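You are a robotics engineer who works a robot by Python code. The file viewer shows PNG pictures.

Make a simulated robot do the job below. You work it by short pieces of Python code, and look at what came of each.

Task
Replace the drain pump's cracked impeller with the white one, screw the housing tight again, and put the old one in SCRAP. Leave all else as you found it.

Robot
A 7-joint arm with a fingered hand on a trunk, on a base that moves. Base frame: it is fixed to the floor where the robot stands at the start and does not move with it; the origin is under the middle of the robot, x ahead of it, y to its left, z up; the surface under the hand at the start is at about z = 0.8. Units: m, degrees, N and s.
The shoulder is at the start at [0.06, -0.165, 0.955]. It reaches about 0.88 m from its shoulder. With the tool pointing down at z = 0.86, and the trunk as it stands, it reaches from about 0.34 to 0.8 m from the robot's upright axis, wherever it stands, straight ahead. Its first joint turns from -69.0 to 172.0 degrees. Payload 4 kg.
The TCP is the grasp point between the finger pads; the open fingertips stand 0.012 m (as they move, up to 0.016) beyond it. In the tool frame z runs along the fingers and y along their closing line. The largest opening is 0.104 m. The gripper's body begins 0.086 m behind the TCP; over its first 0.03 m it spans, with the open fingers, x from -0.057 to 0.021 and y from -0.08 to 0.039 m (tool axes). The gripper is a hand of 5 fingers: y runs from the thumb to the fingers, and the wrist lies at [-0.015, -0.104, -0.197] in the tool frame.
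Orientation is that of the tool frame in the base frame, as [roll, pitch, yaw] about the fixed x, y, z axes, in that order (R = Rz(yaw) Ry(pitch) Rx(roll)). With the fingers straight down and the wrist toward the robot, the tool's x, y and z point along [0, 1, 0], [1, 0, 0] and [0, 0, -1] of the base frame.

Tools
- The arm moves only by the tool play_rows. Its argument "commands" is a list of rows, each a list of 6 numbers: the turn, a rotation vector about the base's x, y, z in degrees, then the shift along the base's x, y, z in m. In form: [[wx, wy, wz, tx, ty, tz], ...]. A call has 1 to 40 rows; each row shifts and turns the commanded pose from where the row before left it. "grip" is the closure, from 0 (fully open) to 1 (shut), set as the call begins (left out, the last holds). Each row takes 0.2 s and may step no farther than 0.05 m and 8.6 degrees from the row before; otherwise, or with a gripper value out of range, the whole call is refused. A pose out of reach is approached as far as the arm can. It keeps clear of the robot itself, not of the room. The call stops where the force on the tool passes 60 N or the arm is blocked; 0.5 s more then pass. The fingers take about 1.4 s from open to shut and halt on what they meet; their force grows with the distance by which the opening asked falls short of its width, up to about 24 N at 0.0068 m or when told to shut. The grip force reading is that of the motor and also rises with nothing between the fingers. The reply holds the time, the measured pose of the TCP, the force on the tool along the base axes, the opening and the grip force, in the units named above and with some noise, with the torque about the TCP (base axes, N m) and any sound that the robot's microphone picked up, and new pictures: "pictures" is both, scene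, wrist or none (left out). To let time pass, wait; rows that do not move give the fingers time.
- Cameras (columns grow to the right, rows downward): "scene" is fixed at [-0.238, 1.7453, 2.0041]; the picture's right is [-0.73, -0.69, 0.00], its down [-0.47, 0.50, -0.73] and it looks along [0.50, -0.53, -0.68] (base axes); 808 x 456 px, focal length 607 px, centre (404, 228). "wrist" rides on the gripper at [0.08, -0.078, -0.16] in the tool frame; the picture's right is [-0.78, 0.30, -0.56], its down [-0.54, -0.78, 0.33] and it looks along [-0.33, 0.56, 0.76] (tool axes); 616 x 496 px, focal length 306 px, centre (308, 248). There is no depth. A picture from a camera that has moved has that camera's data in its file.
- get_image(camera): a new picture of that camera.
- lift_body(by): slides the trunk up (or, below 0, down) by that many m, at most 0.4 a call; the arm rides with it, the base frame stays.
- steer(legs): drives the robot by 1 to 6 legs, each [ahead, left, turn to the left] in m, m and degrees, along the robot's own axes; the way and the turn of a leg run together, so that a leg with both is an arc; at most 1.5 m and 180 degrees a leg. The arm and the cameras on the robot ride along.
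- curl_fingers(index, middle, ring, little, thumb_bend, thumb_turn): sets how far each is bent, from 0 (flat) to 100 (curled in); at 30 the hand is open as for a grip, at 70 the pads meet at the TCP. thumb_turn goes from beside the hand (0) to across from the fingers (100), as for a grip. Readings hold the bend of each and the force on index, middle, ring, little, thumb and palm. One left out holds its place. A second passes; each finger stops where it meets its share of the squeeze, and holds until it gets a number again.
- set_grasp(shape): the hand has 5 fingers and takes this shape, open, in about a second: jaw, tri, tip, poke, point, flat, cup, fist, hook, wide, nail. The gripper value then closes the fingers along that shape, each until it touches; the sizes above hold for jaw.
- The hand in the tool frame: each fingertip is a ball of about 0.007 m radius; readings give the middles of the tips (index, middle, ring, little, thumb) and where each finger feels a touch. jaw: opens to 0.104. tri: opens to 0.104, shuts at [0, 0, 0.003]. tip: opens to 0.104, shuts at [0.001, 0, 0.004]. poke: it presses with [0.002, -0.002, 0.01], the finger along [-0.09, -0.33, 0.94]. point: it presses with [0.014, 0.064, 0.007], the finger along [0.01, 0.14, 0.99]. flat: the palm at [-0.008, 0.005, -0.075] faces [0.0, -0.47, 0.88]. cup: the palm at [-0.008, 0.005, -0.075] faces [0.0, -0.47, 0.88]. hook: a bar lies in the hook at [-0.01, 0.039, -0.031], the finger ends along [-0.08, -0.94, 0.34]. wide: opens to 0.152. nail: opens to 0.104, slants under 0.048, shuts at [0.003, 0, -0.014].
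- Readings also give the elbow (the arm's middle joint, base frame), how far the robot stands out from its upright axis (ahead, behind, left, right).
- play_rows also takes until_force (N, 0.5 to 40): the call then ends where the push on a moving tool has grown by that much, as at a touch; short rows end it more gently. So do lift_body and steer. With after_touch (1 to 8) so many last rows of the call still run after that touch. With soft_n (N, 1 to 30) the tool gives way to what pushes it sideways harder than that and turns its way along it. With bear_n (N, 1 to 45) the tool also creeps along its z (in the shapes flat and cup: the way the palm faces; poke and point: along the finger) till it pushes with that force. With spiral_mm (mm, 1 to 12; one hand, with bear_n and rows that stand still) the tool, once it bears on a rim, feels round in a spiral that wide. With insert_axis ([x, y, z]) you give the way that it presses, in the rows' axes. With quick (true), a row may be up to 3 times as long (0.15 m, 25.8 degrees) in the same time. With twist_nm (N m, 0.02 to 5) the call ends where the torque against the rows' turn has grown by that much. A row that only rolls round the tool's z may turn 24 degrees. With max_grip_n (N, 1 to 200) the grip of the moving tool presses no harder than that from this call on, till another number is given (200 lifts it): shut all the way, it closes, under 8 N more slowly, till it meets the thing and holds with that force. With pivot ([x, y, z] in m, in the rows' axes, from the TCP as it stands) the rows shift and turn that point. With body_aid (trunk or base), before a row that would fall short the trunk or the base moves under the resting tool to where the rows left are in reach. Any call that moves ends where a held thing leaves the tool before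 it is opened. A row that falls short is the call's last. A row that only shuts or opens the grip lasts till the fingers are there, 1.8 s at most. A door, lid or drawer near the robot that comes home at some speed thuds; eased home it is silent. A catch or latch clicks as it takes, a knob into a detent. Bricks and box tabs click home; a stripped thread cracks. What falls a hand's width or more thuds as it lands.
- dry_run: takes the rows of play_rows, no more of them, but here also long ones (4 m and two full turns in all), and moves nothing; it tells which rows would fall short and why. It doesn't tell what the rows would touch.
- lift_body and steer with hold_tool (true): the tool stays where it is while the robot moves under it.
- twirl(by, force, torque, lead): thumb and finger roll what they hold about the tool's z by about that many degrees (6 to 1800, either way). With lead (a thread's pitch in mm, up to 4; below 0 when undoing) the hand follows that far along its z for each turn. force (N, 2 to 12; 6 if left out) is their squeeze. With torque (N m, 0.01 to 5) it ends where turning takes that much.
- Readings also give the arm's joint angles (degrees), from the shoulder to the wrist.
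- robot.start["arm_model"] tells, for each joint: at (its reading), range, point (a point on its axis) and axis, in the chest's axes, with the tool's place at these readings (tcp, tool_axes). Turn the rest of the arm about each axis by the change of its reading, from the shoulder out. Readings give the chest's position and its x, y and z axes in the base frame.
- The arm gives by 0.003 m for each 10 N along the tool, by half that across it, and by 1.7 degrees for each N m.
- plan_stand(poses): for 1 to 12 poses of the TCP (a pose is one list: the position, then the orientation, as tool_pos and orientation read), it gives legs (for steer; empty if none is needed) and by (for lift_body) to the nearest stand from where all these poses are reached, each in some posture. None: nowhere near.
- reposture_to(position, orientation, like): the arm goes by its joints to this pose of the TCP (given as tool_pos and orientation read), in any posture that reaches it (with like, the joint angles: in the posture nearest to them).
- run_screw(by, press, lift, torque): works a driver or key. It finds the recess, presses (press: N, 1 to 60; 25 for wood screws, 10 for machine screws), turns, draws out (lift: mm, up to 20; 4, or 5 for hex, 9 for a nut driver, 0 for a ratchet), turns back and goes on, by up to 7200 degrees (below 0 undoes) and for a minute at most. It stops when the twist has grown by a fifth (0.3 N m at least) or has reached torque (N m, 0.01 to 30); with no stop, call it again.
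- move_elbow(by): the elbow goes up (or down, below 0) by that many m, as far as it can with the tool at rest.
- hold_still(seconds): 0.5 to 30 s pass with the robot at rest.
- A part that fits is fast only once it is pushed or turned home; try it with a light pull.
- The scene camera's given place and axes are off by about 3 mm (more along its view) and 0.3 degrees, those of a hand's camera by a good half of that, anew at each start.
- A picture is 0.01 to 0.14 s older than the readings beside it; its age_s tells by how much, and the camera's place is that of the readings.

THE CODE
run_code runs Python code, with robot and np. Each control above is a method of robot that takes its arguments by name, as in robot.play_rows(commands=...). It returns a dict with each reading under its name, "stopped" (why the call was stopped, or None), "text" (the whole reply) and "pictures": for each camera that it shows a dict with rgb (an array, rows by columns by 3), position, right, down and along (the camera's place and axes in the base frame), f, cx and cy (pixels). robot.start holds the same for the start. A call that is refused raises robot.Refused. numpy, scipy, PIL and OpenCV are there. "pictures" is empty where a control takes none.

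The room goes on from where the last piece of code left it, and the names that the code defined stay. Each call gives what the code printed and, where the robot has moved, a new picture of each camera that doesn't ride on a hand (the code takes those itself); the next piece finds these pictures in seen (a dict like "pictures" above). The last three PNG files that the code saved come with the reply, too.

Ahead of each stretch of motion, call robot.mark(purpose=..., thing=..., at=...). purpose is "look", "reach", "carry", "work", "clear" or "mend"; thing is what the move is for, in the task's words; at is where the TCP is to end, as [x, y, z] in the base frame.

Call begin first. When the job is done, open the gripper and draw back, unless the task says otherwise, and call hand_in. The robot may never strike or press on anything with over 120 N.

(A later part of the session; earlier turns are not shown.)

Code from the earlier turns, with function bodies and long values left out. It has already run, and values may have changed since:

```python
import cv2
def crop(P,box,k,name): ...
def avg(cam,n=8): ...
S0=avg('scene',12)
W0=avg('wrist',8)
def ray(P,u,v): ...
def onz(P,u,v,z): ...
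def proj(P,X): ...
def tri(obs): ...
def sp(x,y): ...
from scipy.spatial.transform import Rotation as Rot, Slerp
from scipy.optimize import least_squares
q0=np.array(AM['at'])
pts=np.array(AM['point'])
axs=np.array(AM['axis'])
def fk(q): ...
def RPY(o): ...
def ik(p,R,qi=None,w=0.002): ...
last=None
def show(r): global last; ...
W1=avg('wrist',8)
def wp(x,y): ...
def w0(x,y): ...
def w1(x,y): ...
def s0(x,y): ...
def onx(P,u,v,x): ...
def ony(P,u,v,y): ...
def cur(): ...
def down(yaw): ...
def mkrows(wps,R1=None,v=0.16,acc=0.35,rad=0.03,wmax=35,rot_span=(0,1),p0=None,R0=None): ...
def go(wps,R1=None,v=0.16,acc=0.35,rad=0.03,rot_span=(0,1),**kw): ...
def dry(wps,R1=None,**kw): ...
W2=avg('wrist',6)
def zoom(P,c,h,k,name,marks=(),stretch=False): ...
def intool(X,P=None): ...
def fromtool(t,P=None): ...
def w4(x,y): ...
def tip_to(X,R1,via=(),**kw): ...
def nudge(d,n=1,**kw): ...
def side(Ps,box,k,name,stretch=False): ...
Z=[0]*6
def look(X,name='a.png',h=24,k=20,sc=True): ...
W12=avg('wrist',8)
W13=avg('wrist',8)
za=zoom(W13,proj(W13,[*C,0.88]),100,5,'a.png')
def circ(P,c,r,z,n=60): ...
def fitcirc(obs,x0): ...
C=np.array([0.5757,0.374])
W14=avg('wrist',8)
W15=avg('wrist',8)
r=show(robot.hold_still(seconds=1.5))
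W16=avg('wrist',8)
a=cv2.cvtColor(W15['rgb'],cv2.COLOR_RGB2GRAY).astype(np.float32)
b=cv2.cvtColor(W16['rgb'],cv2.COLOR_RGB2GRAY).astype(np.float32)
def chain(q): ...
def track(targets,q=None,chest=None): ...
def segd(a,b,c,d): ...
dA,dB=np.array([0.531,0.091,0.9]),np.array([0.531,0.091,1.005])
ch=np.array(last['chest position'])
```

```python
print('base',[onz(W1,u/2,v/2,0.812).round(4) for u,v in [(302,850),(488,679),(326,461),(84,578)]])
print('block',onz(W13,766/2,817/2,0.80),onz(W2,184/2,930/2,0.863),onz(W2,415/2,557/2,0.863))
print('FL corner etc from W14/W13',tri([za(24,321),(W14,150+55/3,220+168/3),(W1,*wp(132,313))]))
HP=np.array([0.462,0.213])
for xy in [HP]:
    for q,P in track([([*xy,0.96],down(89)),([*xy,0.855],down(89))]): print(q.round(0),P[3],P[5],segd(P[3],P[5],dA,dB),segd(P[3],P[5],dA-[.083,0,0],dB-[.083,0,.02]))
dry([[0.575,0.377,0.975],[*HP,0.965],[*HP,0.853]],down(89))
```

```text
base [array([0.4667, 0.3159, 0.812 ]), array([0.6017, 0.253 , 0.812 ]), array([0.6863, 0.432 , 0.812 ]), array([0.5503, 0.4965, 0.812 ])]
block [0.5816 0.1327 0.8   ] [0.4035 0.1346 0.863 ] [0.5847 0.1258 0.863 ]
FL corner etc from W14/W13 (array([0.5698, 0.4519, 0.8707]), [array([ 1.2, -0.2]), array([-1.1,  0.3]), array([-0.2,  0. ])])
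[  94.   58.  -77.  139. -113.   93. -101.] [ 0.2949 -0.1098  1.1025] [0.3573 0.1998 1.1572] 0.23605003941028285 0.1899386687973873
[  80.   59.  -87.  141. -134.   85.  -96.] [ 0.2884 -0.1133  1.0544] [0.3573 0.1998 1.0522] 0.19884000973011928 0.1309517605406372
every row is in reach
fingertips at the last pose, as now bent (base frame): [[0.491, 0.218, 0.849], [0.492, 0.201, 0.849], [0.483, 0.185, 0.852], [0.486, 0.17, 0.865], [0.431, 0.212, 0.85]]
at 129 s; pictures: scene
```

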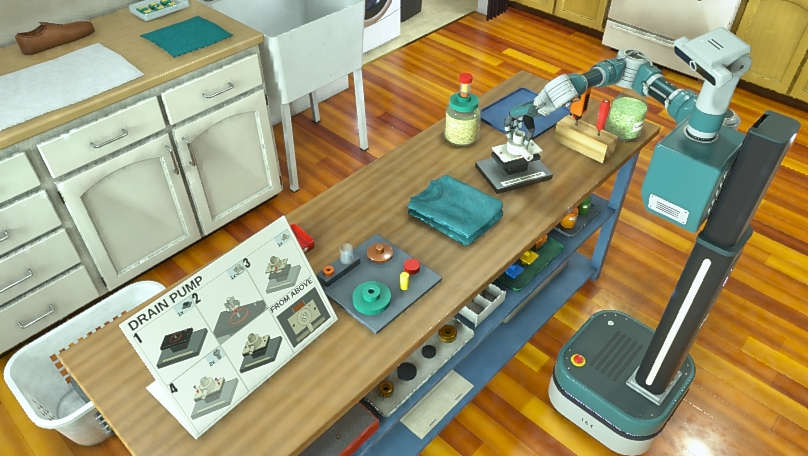

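```python
HP=np.array([0.462,0.450])
robot.mark(purpose='carry',thing='pump housing',at=[0.462,0.450,0.856])
p,R=cur()
wps=[[p[0],p[1],0.985],[*HP,0.985],[*HP,0.876]]
dry(wps,down(89),v=0.1,acc=0.2,rad=0.02)
go(wps,down(89),v=0.1,acc=0.2,rad=0.02)
W17=avg('wrist',6); S17=avg('scene',6)
crop(W17,(0,0,616,496),2,'w.png')
crop(S17,(460,125,570,215),9,'a.png')
```

```text
every row is in reach
fingertips at the last pose, as now bent (base frame): [[0.491, 0.455, 0.872], [0.492, 0.438, 0.872], [0.483, 0.422, 0.875], [0.486, 0.407, 0.888], [0.431, 0.449, 0.873]]
time_s: 133.1 | stopped: None | tool_pos: [0.4612, 0.4504, 0.874] | orientation: [-179.9, 0.0, 89.2] | contact_force: [-0.6, -0.6, -1.5] | torque: [-0.02, 0.01, -0.01] | grip_width: 0.0387 | grasp_force: 23.7 | finger forces: [12.2, 7.3, 0.0, 0.0, 18.9, 0.0] | joint angles: [98.5, 9.3, -98.9, 118.9, -120.8, 93.0, -68.0]
  >> touch: [[0.0038, 0.0306, 0.0119], [-0.007, 0.0287, 0.0121], -, -, [-0.0046, -0.0345, 0.0114]]
  >> joints allow a turn about the tool's z of: [300.0, -80.0]
at 133 s; pictures: scene, w.png, a.png
```

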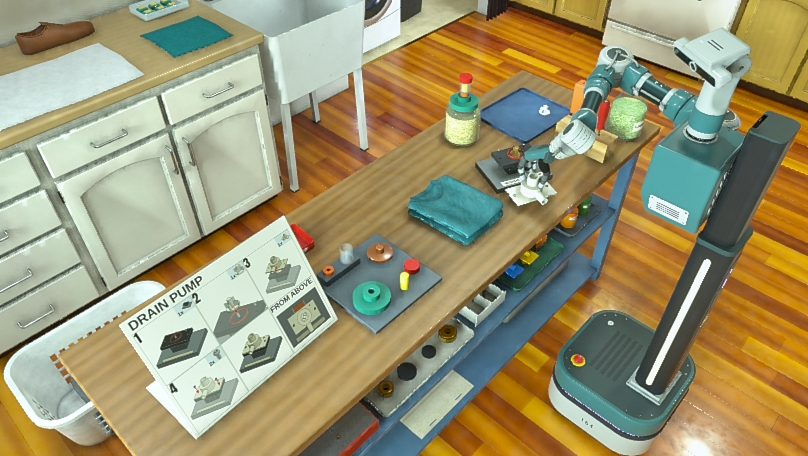

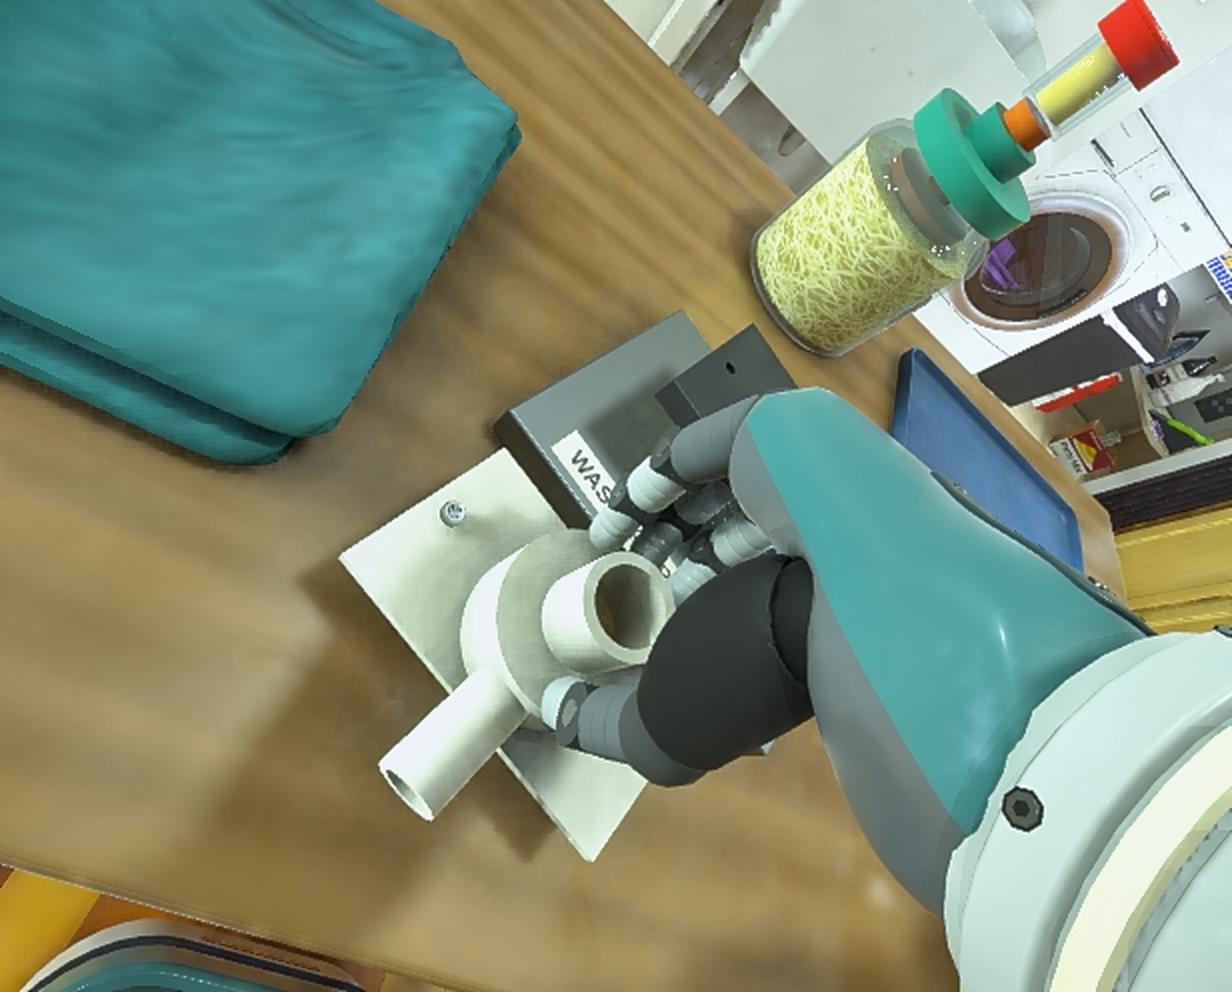

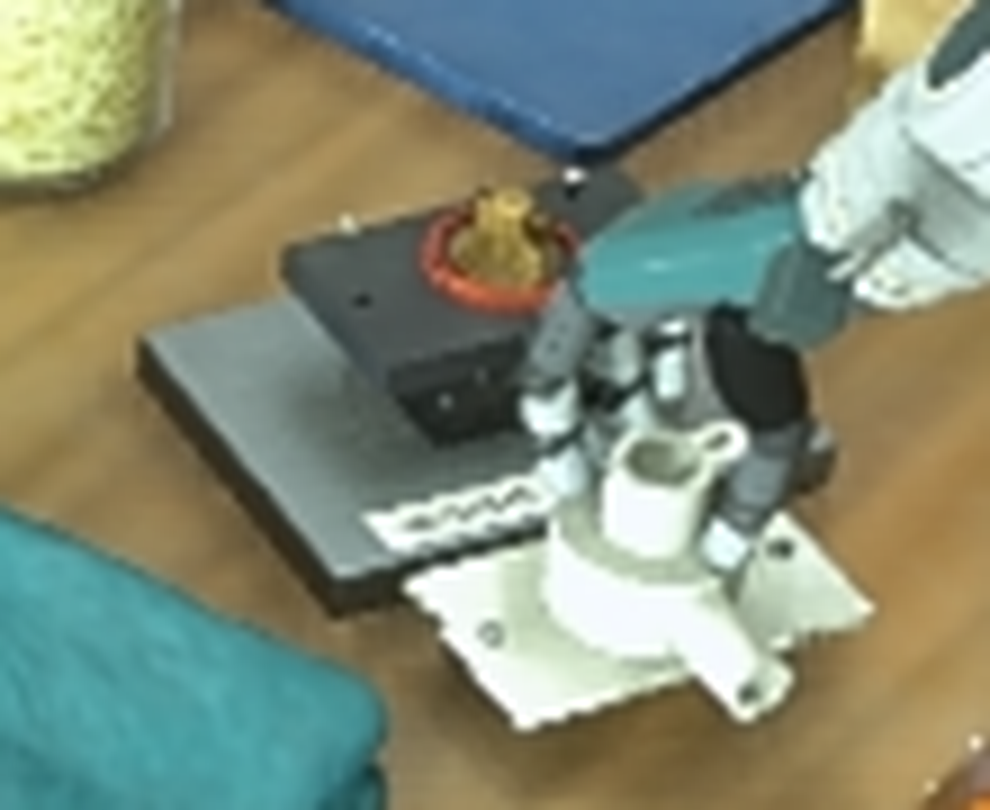

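```python
show(robot.play_rows(commands=[[0,0,0,0,0,-0.003]]*3+[[0,0,0,0,0,-0.0015]]*10,until_force=2.5))
W18=avg('wrist',6); S18=avg('scene',6)
side([W17,W18],(160,215,350,440),4,'a.png')
side([S17,S18],(500,160,565,215),11,'b.png')
```

```text
time_s: 136.1 | stopped: None | tool_pos: [0.4614, 0.4502, 0.8522] | orientation: [-179.9, 0.0, 89.2] | contact_force: [0.5, -0.6, -1.4] | torque: [0.0, 0.01, 0.01] | grip_width: 0.0387 | grasp_force: 23.4 | finger forces: [12.3, 7.2, 0.1, 0.0, 18.9, 0.0] | joint angles: [96.4, 8.7, -101.6, 118.5, -123.9, 91.8, -66.8]
  >> touch: [[0.0023, 0.0308, 0.0117], [-0.0071, 0.029, 0.0125], -, -, [-0.0054, -0.034, 0.0107]]
  >> joints allow a turn about the tool's z of: [270.0, -80.0]
at 136 s; pictures: scene, a.png, b.png
```

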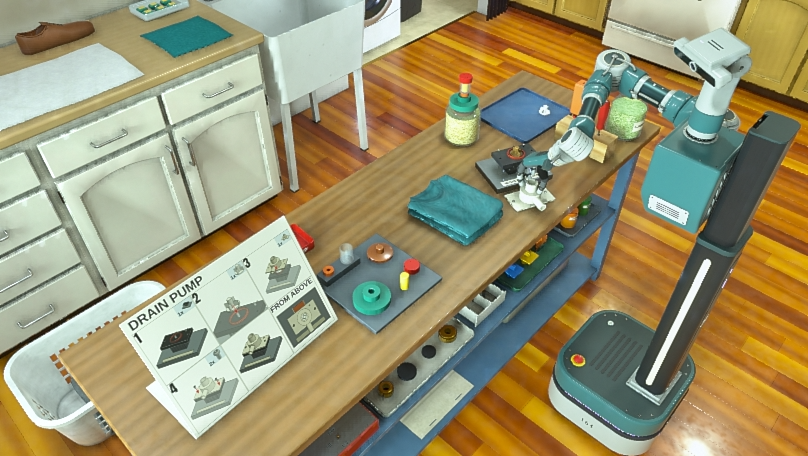

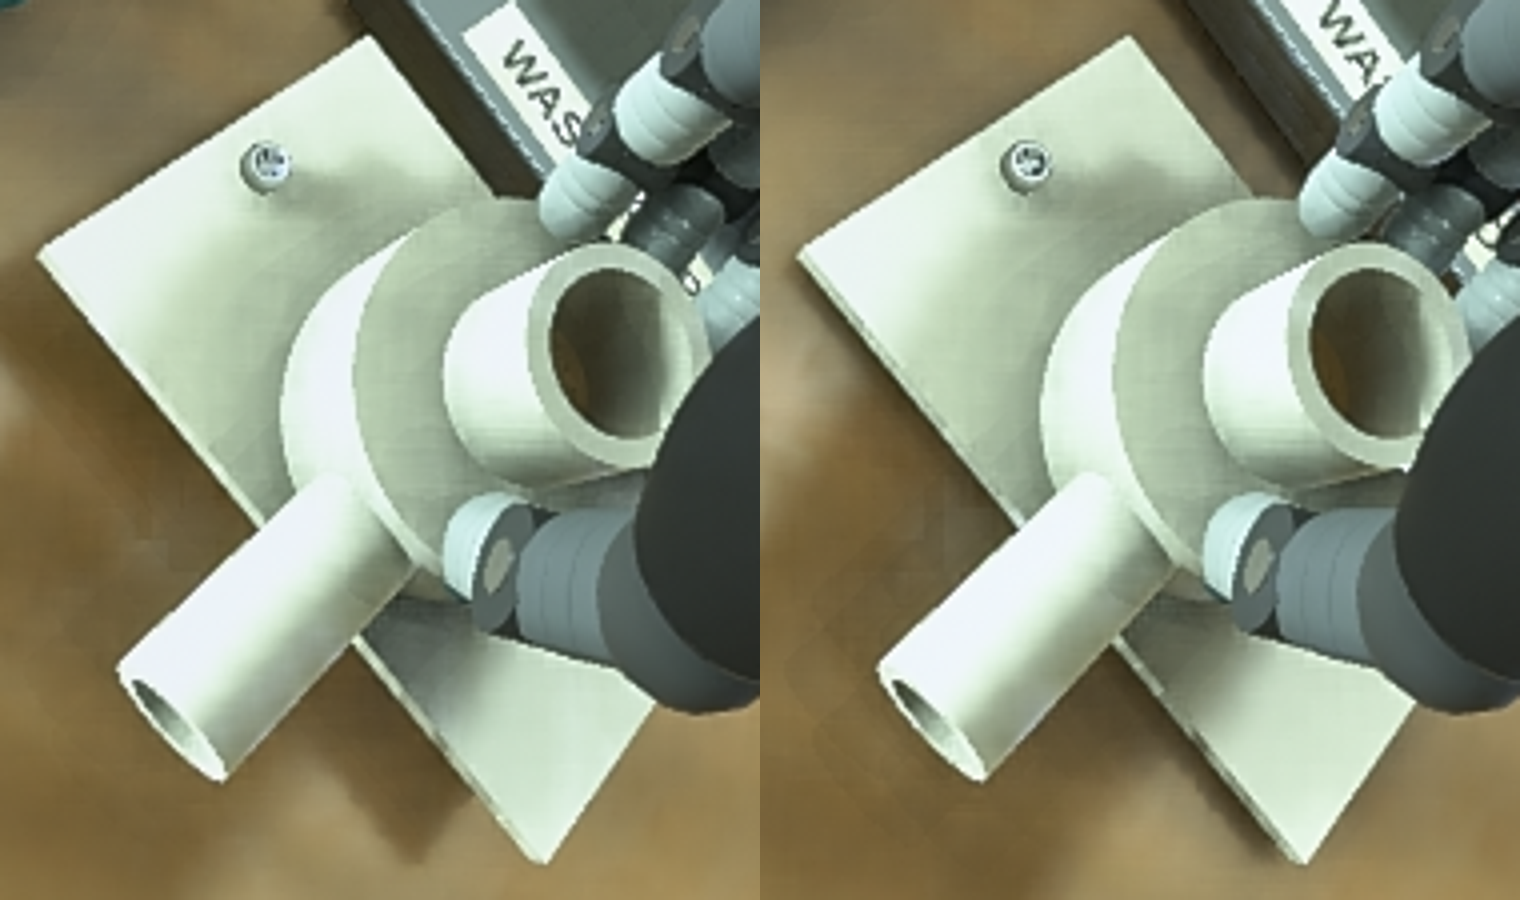

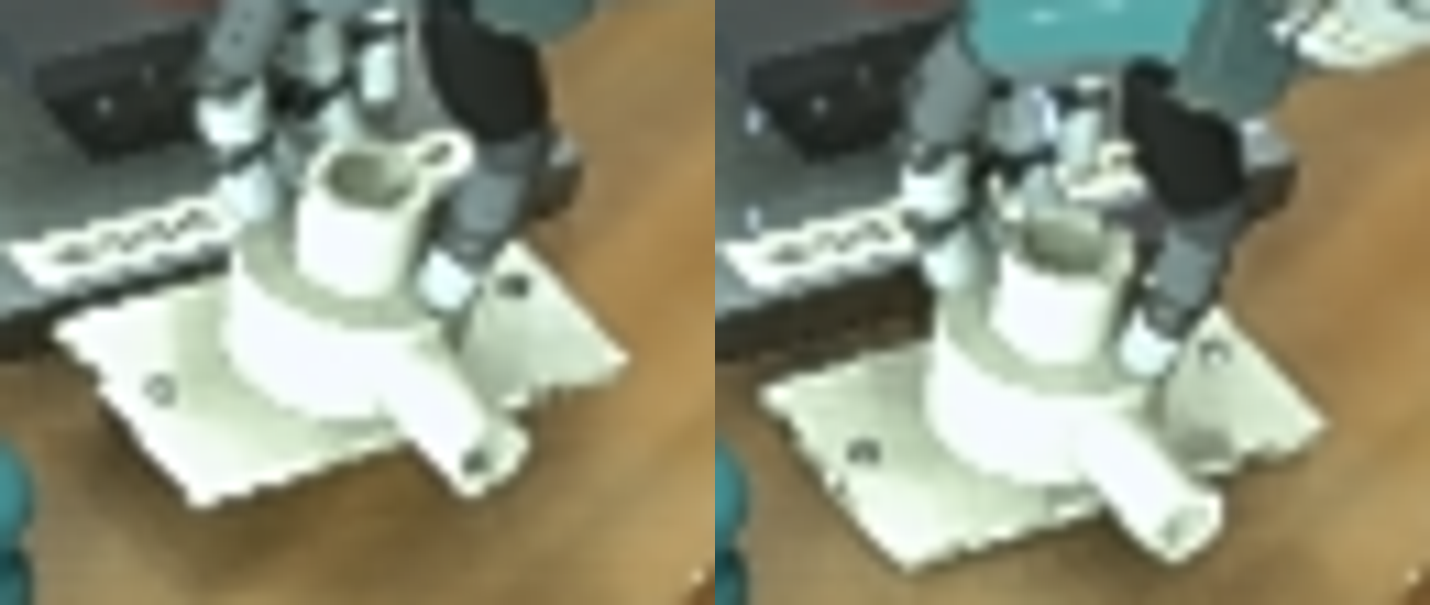

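```python
show(robot.play_rows(commands=[[0,0,0,0,0,-0.0012]]*13,until_force=2.5))
W18=avg('wrist',6); S18=avg('scene',6)
side([W17,W18],(160,215,350,440),4,'a.png')
side([S17,S18],(500,160,565,215),11,'b.png')
```

```text
time_s: 138.1 | stopped: stopped in row 7: the force on the tool changed by as much as was asked; the commanded pose now lies on the row's line, as far along as the tool got | tool_pos: [0.4619, 0.4492, 0.8478] | orientation: [-180.0, 0.0, 89.2] | contact_force: [-0.6, 0.5, -0.7] | torque: [0.0, -0.06, 0.01] | grip_width: 0.0387 | grasp_force: 23.9 | finger forces: [13.0, 6.9, 0.0, 0.1, 19.0, 0.0] | joint angles: [96.0, 8.7, -102.1, 118.4, -124.6, 91.6, -66.5]
  >> touch: [[0.0029, 0.0309, 0.0123], [-0.0068, 0.0288, 0.0118], -, -, [-0.005, -0.0346, 0.011]]
  >> joints allow a turn about the tool's z of: [270.0, -80.0]
  >> stopped in row 7: the force on the tool changed by as much as was asked; the commanded pose now lies on the row's line, as far along as the tool got
at 138 s; pictures: scene, a.png, b.png
```

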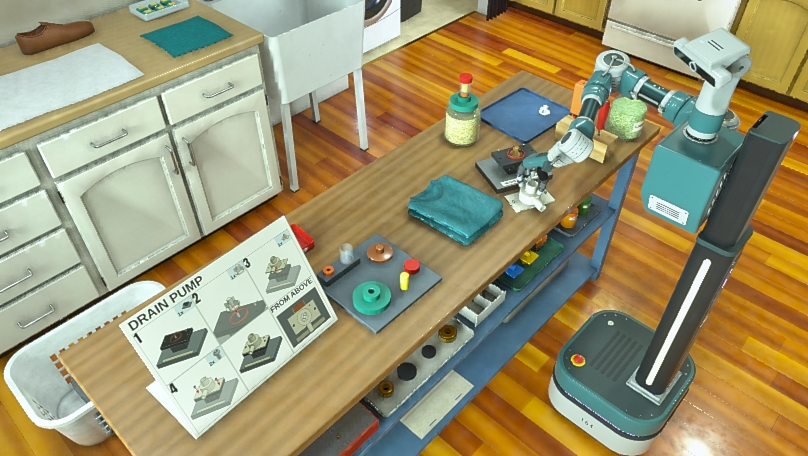

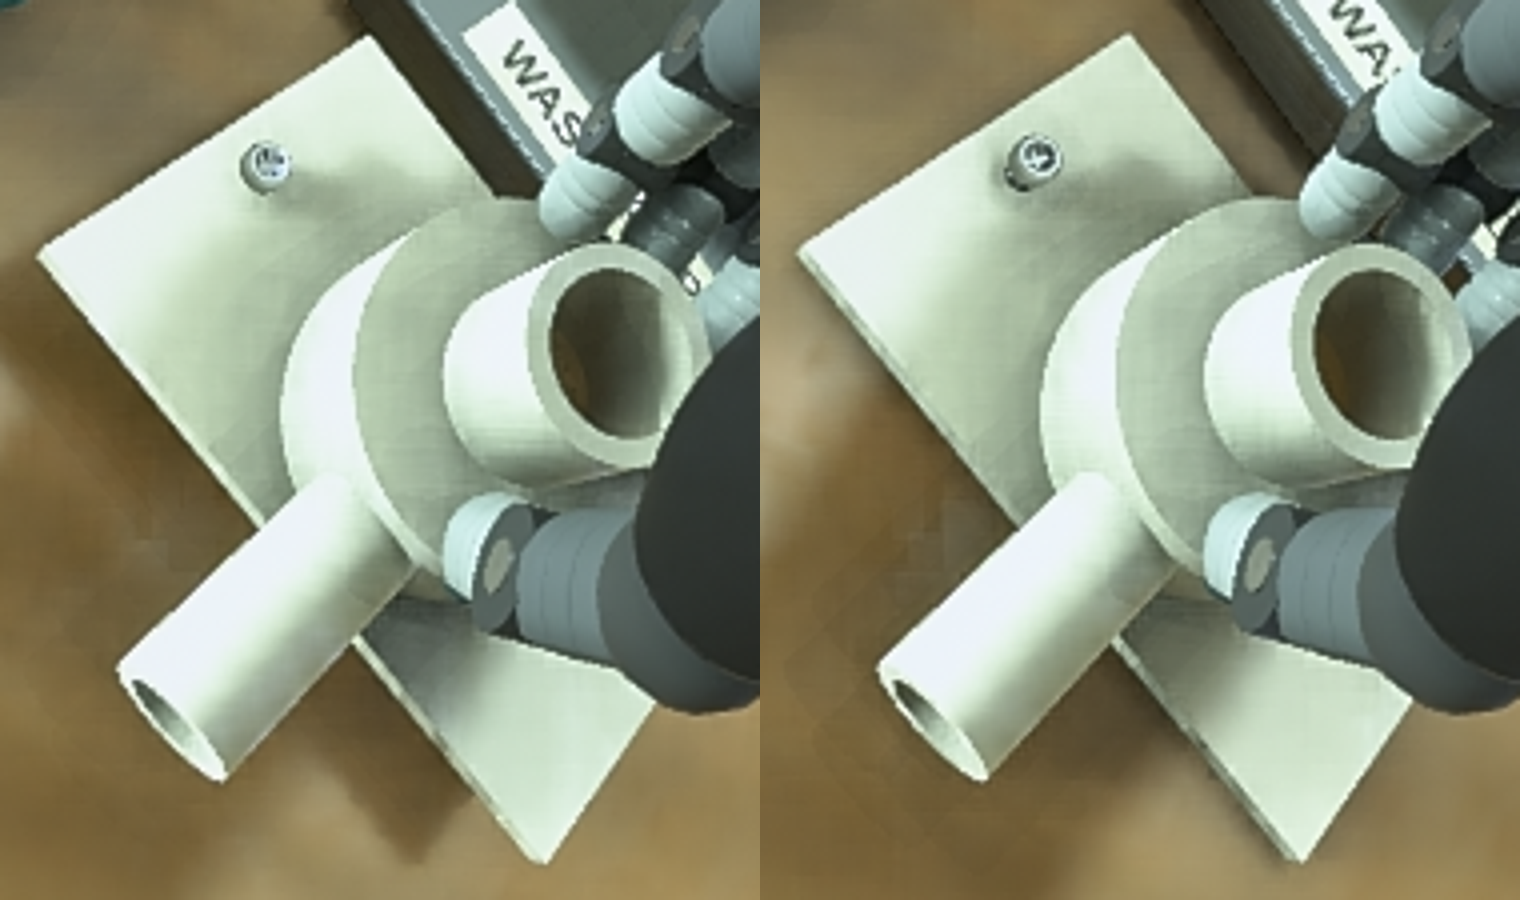

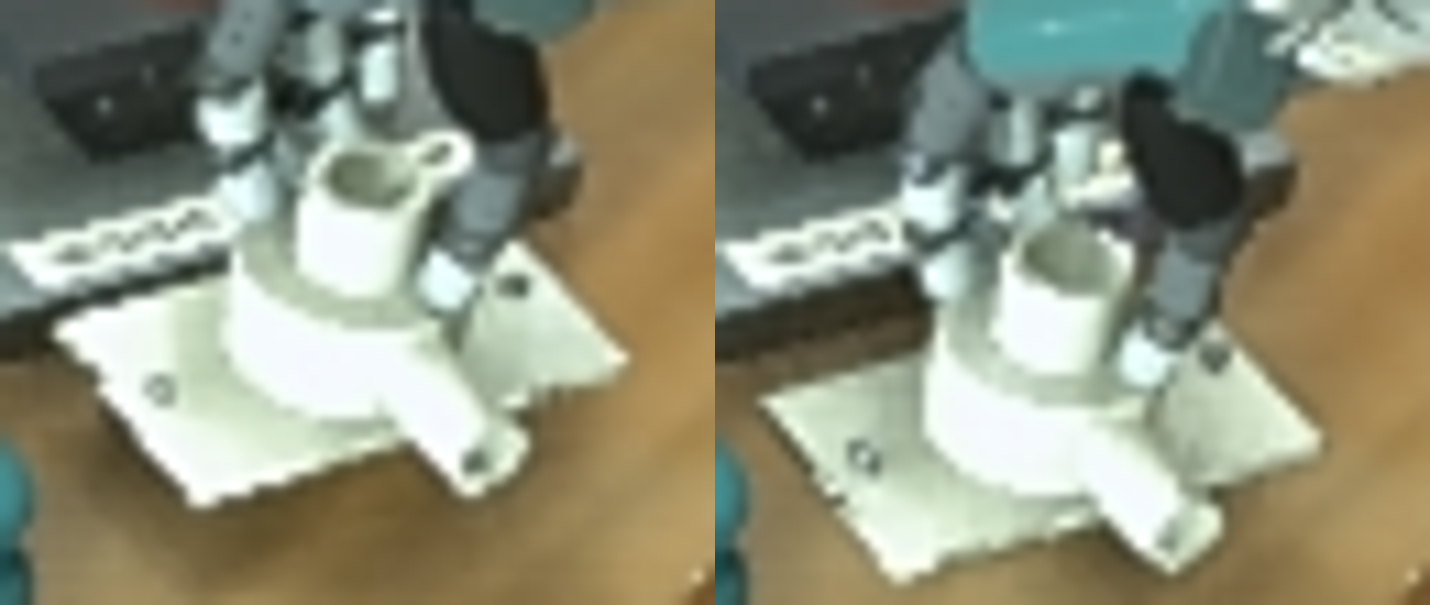

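```python
PHD=cur(); WHD=W18
robot.mark(purpose='clear',thing='pump housing',at=[0.462,0.449,0.93])
show(robot.play_rows(commands=[Z],grip=0.30))
p,R=cur()
robot.mark(purpose='reach',thing='cracked impeller',at=[0.5757,0.374,0.90])
go([[p[0],p[1],0.95],[C[0],C[1],0.95],[C[0],C[1],0.935]],down(89),v=0.14,rad=0.035)
W19=avg('wrist',8); S19=avg('scene',8); P19=cur()
crop(W19,(0,0,616,496),2,'w.png')
za=zoom(W19,proj(W19,[*C,0.885]),50,10,'a.png')
crop(S19,(490,130,565,215),11,'b.png')
```

```text
time_s: 139.2 | stopped: None | tool_pos: [0.4602, 0.4504, 0.8461] | orientation: [-179.9, 0.0, 89.2] | contact_force: [0.6, -0.1, -0.8] | torque: [0.01, 0.03, 0.03] | grip_width: 0.0739 | grasp_force: 0.0 | finger forces: [0.0, 0.1, 0.1, 0.0, 0.0, 0.1] | joint angles: [96.0, 8.7, -102.1, 118.5, -124.5, 91.6, -66.4]
  >> mean force: [0.26, 0.02, -0.13]
  >> joints allow a turn about the tool's z of: [270.0, -80.0]
time_s: 141.9 | stopped: None | tool_pos: [0.5781, 0.3729, 0.9334] | orientation: [179.8, -0.2, 88.6] | contact_force: [0.6, 1.2, -0.4] | torque: [-0.03, 0.0, 0.01] | grip_width: 0.074 | grasp_force: 0.1 | finger forces: [0.1, 0.0, 0.0, 0.1, 0.0, 0.1] | joint angles: [102.1, 24.2, -95.1, 108.1, -117.0, 83.8, -92.3]
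  >> joints allow a turn about the tool's z of: [300.0, -60.0]
a.png origin (213, 270) k 10
at 142 s; pictures: scene, w.png, a.png, b.png
```

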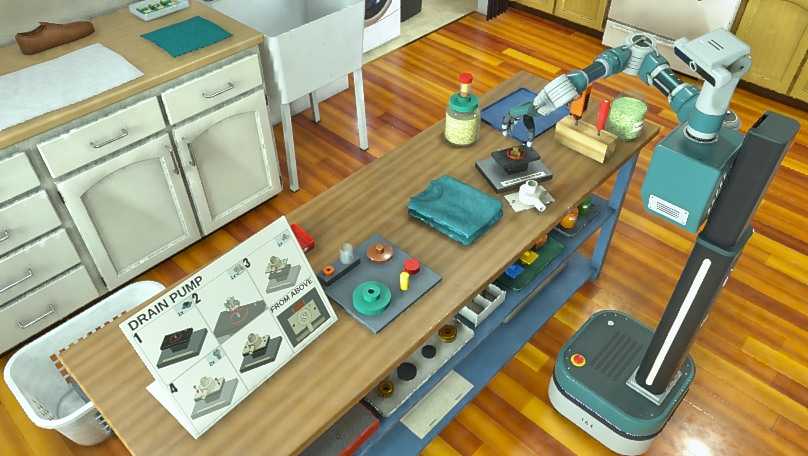

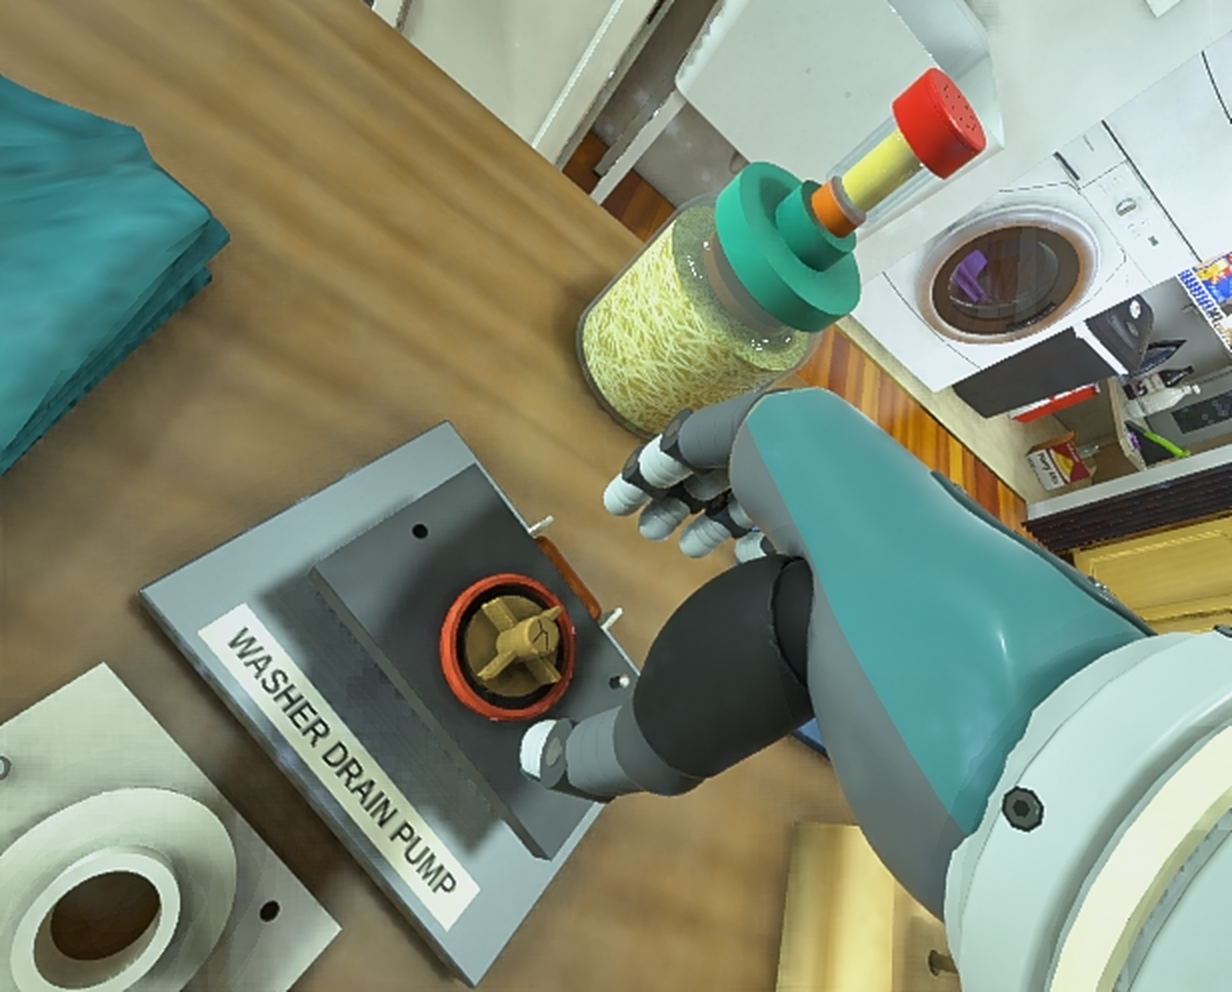

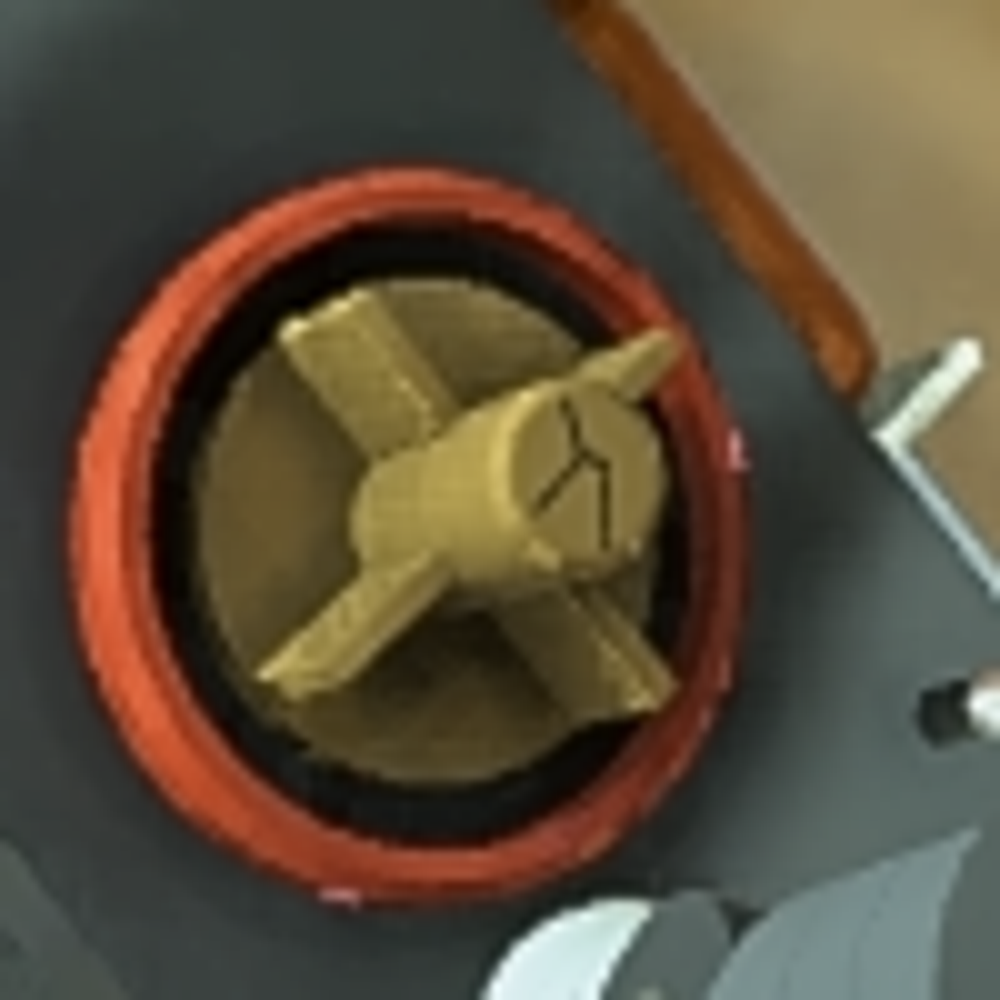

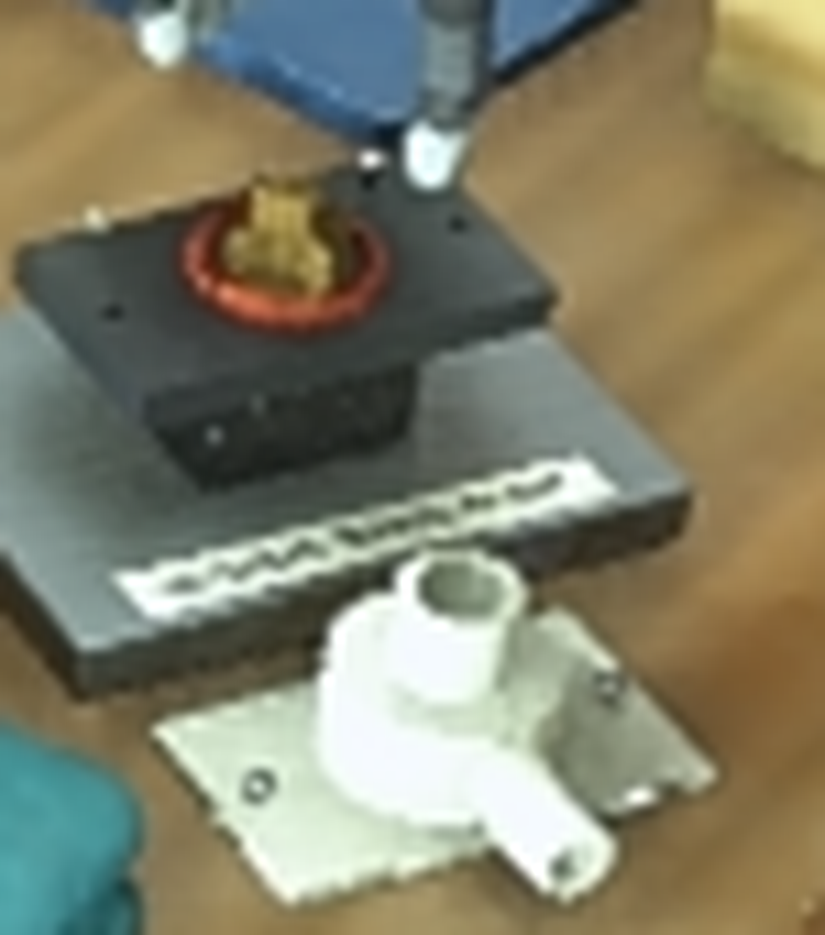

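```python
def fit2(obs,z):
    X=np.array([onz(*o,z)[:2] for o in obs])
    s=least_squares(lambda x:(np.linalg.norm(X-x[:2],axis=1)-x[2])*1000,[*X.mean(0),0.01],x_scale=0.001); return s.x,np.round(s.fun,2)
def w19(x,y): return (W19,x/2,y/2)
def s19(x,y): return (S19,490+x/11,130+y/11)
print('holeL',tri([w19(420,531),(W17,730.5/2,368/2),s19(112,312)]))
print('holeL w only',tri([w19(420,531),(W17,730.5/2,368/2)]))
print('BL',tri([w19(474,463),(W17,754/2,323/2)]),'FL',tri([w19(314,567),(W17,668/2,381/2)]))
ring=[za(*p) for p in [(70,530),(160,280),(410,168),(650,285),(748,520),(670,770),(410,905),(170,790)]]
disc=[za(*p) for p in [(192,520),(240,375),(430,277),(570,335),(655,600),(580,722),(430,785),(250,690)]]
hub=[za(*p) for p in [(507,480),(530,410),(585,385),(640,405),(667,480),(645,550),(590,580),(530,555)]]
for z in [0.870,0.874]: print('ring',z,fit2(ring,z+0.0015)); print('disc',fit2(disc,z+0.004)); print('holeL',onz(*w19(420,531),z))
for z in [0.895,0.898,0.901]: print('hub',z,fit2(hub,z))
for z in [0.885,0.889]:
    V=np.array([onz(*za(*p),z) for p in [(292,327),(672,338),(668,700),(275,685)]]); c=V.mean(0)
    print(z,c,np.degrees(np.arctan2(*(V-c)[:,1::-1].T)),np.linalg.norm(V-c,axis=1))
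V=np.array([onz(W0,210+x/16,215+y/16,0.817) for x,y in [(283,208),(510,195),(585,440),(345,480)]]);c=V.mean(0)
print('new',c,np.degrees(np.arctan2(*(V-c)[:,1::-1].T)),np.linalg.norm(V-c,axis=1))
zb=zoom(W2,(296,263),18,26,'b.png')
zc=zoom(W12,proj(W12,[0.703,0.004,0.81]),18,26,'c.png')
```

```text
holeL (array([0.5985, 0.4249, 0.8697]), [array([-0.7,  1.2]), array([-0.6,  0.7]), array([-0.4, -0.4])])
holeL w only (array([0.5994, 0.4249, 0.8702]), [array([0.1, 0.2]), array([-0.1, -0.2])])
BL (array([0.6378, 0.4188, 0.8705]), [array([0.2, 0.3]), array([-0.1, -0.3])]) FL (array([0.5702, 0.4506, 0.8669]), [array([-0.3, -0.5]), array([0.2, 0.4])])
ring 0.87 (array([0.5762, 0.3733, 0.0285]), array([ 0.23,  0.03, -0.26, -0.06,  0.44, -0.24, -0.11, -0.02]))
disc (array([0.5754, 0.3736, 0.0195]), array([ 0.27, -0.02, -0.17, -0.07,  0.41, -0.24, -0.13, -0.06]))
holeL [0.5995 0.425  0.87  ]
ring 0.874 (array([0.5749, 0.3748, 0.028 ]), array([ 0.23,  0.03, -0.26, -0.06,  0.43, -0.23, -0.11, -0.02]))
disc (array([0.5741, 0.3751, 0.0191]), array([ 0.26, -0.02, -0.17, -0.06,  0.4 , -0.23, -0.13, -0.05]))
holeL [0.5978 0.4255 0.874 ]
hub 0.895 (array([0.5763, 0.3717, 0.0069]), array([-0.35, -0.12,  0.09,  0.36, -0.3 , -0.2 ,  0.19,  0.32]))
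hub 0.898 (array([0.5752, 0.3729, 0.0068]), array([-0.34, -0.12,  0.09,  0.36, -0.29, -0.2 ,  0.19,  0.32]))
hub 0.901 (array([0.574 , 0.3741, 0.0067]), array([-0.34, -0.11,  0.09,  0.35, -0.29, -0.2 ,  0.19,  0.31]))
0.885 [0.5743 0.3746 0.885 ] [  74.2229  -26.365  -108.5634  151.6286] [0.02   0.0214 0.0205 0.0205]
0.889 [0.573  0.3761 0.889 ] [  74.2229  -26.365  -108.5634  151.6286] [0.0196 0.021  0.0201 0.0202]
new [0.7037 0.0054 0.817 ] [ 82.3801  -0.4495 -93.6695 179.2899] [0.0192 0.0188 0.0191 0.0201]
b.png origin (278, 245) k 26
c.png origin (279, 242) k 26
at 142 s; pictures: b.png, c.png
```

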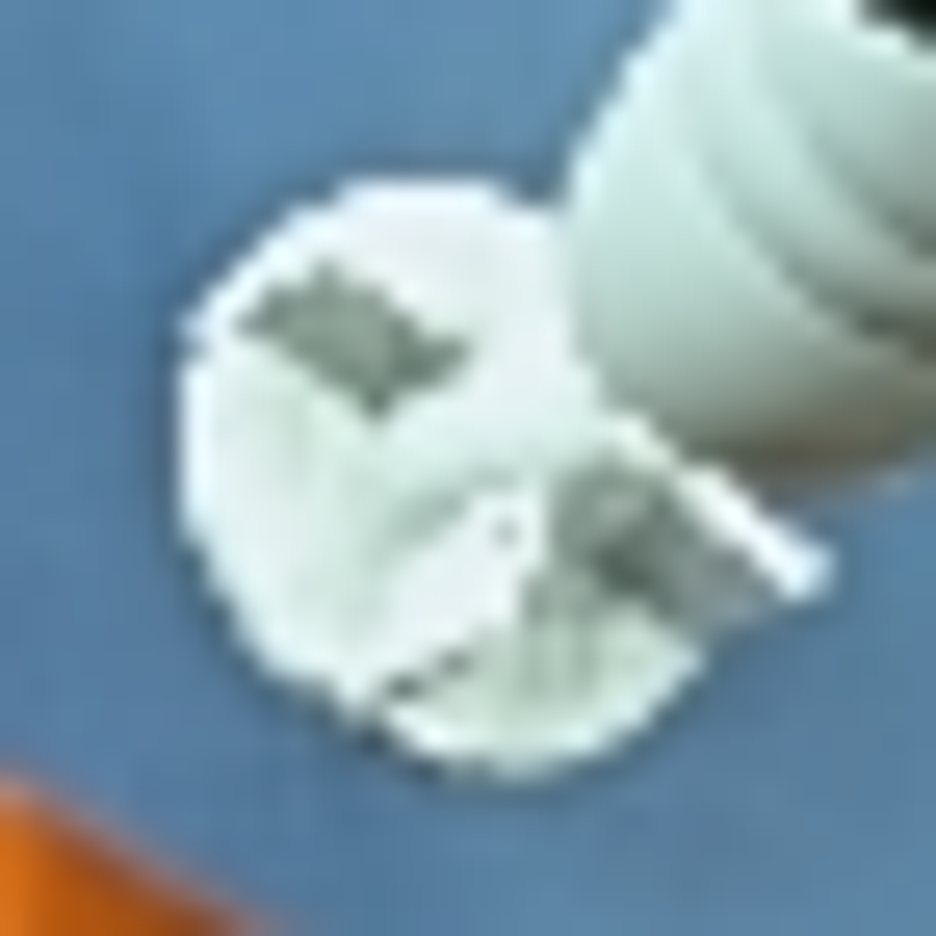

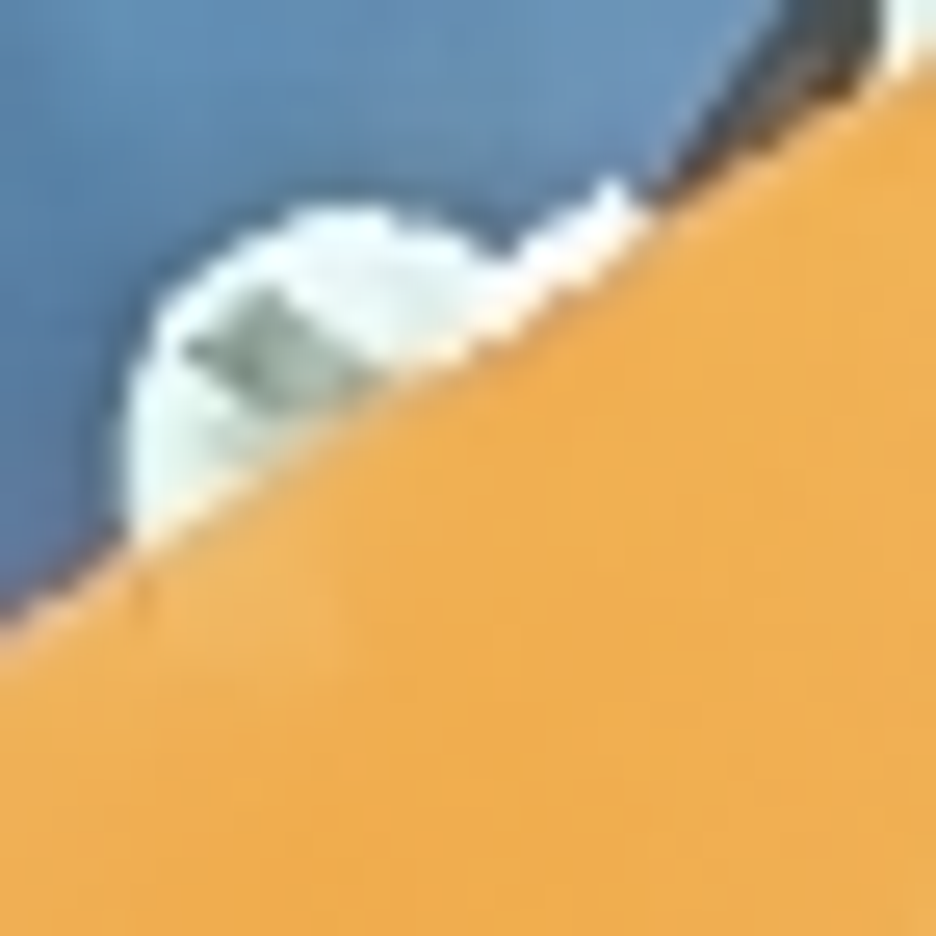

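```python
def w14(x,y): return (W14,150+x/3,220+y/3)
dome=[w14(*p) for p in [(294,270),(305,205),(335,160),(385,138),(425,134),(305,340),(335,390)]]
inl=[w14(*p) for p in [(425,245),(440,192),(485,169),(530,190),(440,305),(490,338)]]
for z in [0.902,0.906,0.910]: print('dome',z,fit2(dome,z))
for z in [0.926,0.930,0.934]: print('inlet',z,fit2(inl,z))
print(onz(*w14(307,10),0.873),onz(*w14(55,168),0.873),onz(*w14(428,632),0.873))
r=show(robot.set_grasp(shape='tip')); print(r['fingertips'],r['bend'])
```

```text
dome 0.902 (array([0.578 , 0.3702, 0.0346]), array([-0.48,  0.14,  0.54, -0.46,  0.09,  0.04,  0.13]))
dome 0.906 (array([0.5763, 0.3722, 0.0338]), array([-0.47,  0.14,  0.53, -0.45,  0.09,  0.04,  0.12]))
dome 0.91 (array([0.5746, 0.3741, 0.033 ]), array([-0.46,  0.13,  0.52, -0.44,  0.08,  0.04,  0.12]))
inlet 0.926 (array([0.5795, 0.3693, 0.0181]), array([-0.38, -0.07,  0.22, -0.07,  0.52, -0.22]))
inlet 0.93 (array([0.5775, 0.3716, 0.0176]), array([-0.37, -0.07,  0.21, -0.06,  0.51, -0.21]))
inlet 0.934 (array([0.5754, 0.3739, 0.0172]), array([-0.36, -0.07,  0.21, -0.06,  0.5 , -0.21]))
[0.6408 0.4184 0.873 ] [0.5695 0.4515 0.873 ] [0.5135 0.3274 0.873 ]
time_s: 142.8 | stopped: None | tool_pos: [0.5779, 0.3726, 0.9338] | orientation: [179.8, -0.2, 88.5] | contact_force: [-0.3, -1.1, 0.8] | torque: [-0.04, 0.02, -0.02] | grip_width: 0.0915 | grasp_force: 0.1 | finger forces: [0.1, 0.0, 0.0, 0.1, 0.0, 0.0] | joint angles: [102.1, 24.2, -95.1, 108.2, -117.0, 83.8, -92.3]
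[[0.0008, 0.0582, 0.0023], [-0.0095, -0.0045, -0.0462], [-0.0256, -0.0085, -0.0508], [-0.0366, -0.0102, -0.0569], [-0.0005, -0.0585, 0.0004]] [31.0, 92.0, 93.0, 93.0, 34.0, 98.0]
at 143 s; pictures: scene
```

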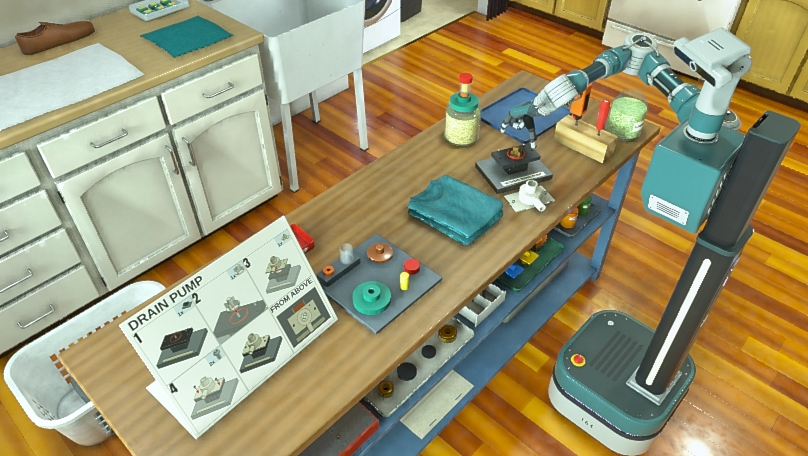

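```python
robot.mark(purpose='reach',thing='cracked impeller',at=[0.5757,0.374,0.898])
go([[0.5755,0.3738,0.914]],down(67.5),grip=0.77,v=0.05)
print(last['fingertips'])
W20=avg('wrist',8); S20=avg('scene',8); P20=cur()
za=zoom(W20,proj(W20,[*C,0.895]),60,8,'a.png',marks=[fromtool(last['fingertips'][0]),fromtool(last['fingertips'][4]),[*C,0.896]])
crop(S20,(490,115,550,175),14,'b.png')
```

```text
time_s: 144.3 | stopped: None | tool_pos: [0.5761, 0.3748, 0.9152] | orientation: [-179.9, 0.2, 67.7] | contact_force: [0.2, 0.4, 0.0] | torque: [-0.01, -0.02, 0.01] | grip_width: 0.0308 | grasp_force: 8.4 | finger forces: [0.0, 0.0, 0.0, 0.1, 0.0, 0.1] | joint angles: [100.7, 17.3, -96.7, 103.7, -116.1, 95.9, -72.6]
  >> joints allow a turn about the tool's z of: [280.0, -80.0]
[[0.0006, 0.018, 0.0033], [-0.0088, -0.0038, -0.0485], [-0.0244, -0.0074, -0.0556], [-0.036, -0.0078, -0.0618], [0.0003, -0.0192, 0.002]]
a.png origin (226, 250) k 8
at 144 s; pictures: scene, a.png, b.png
```

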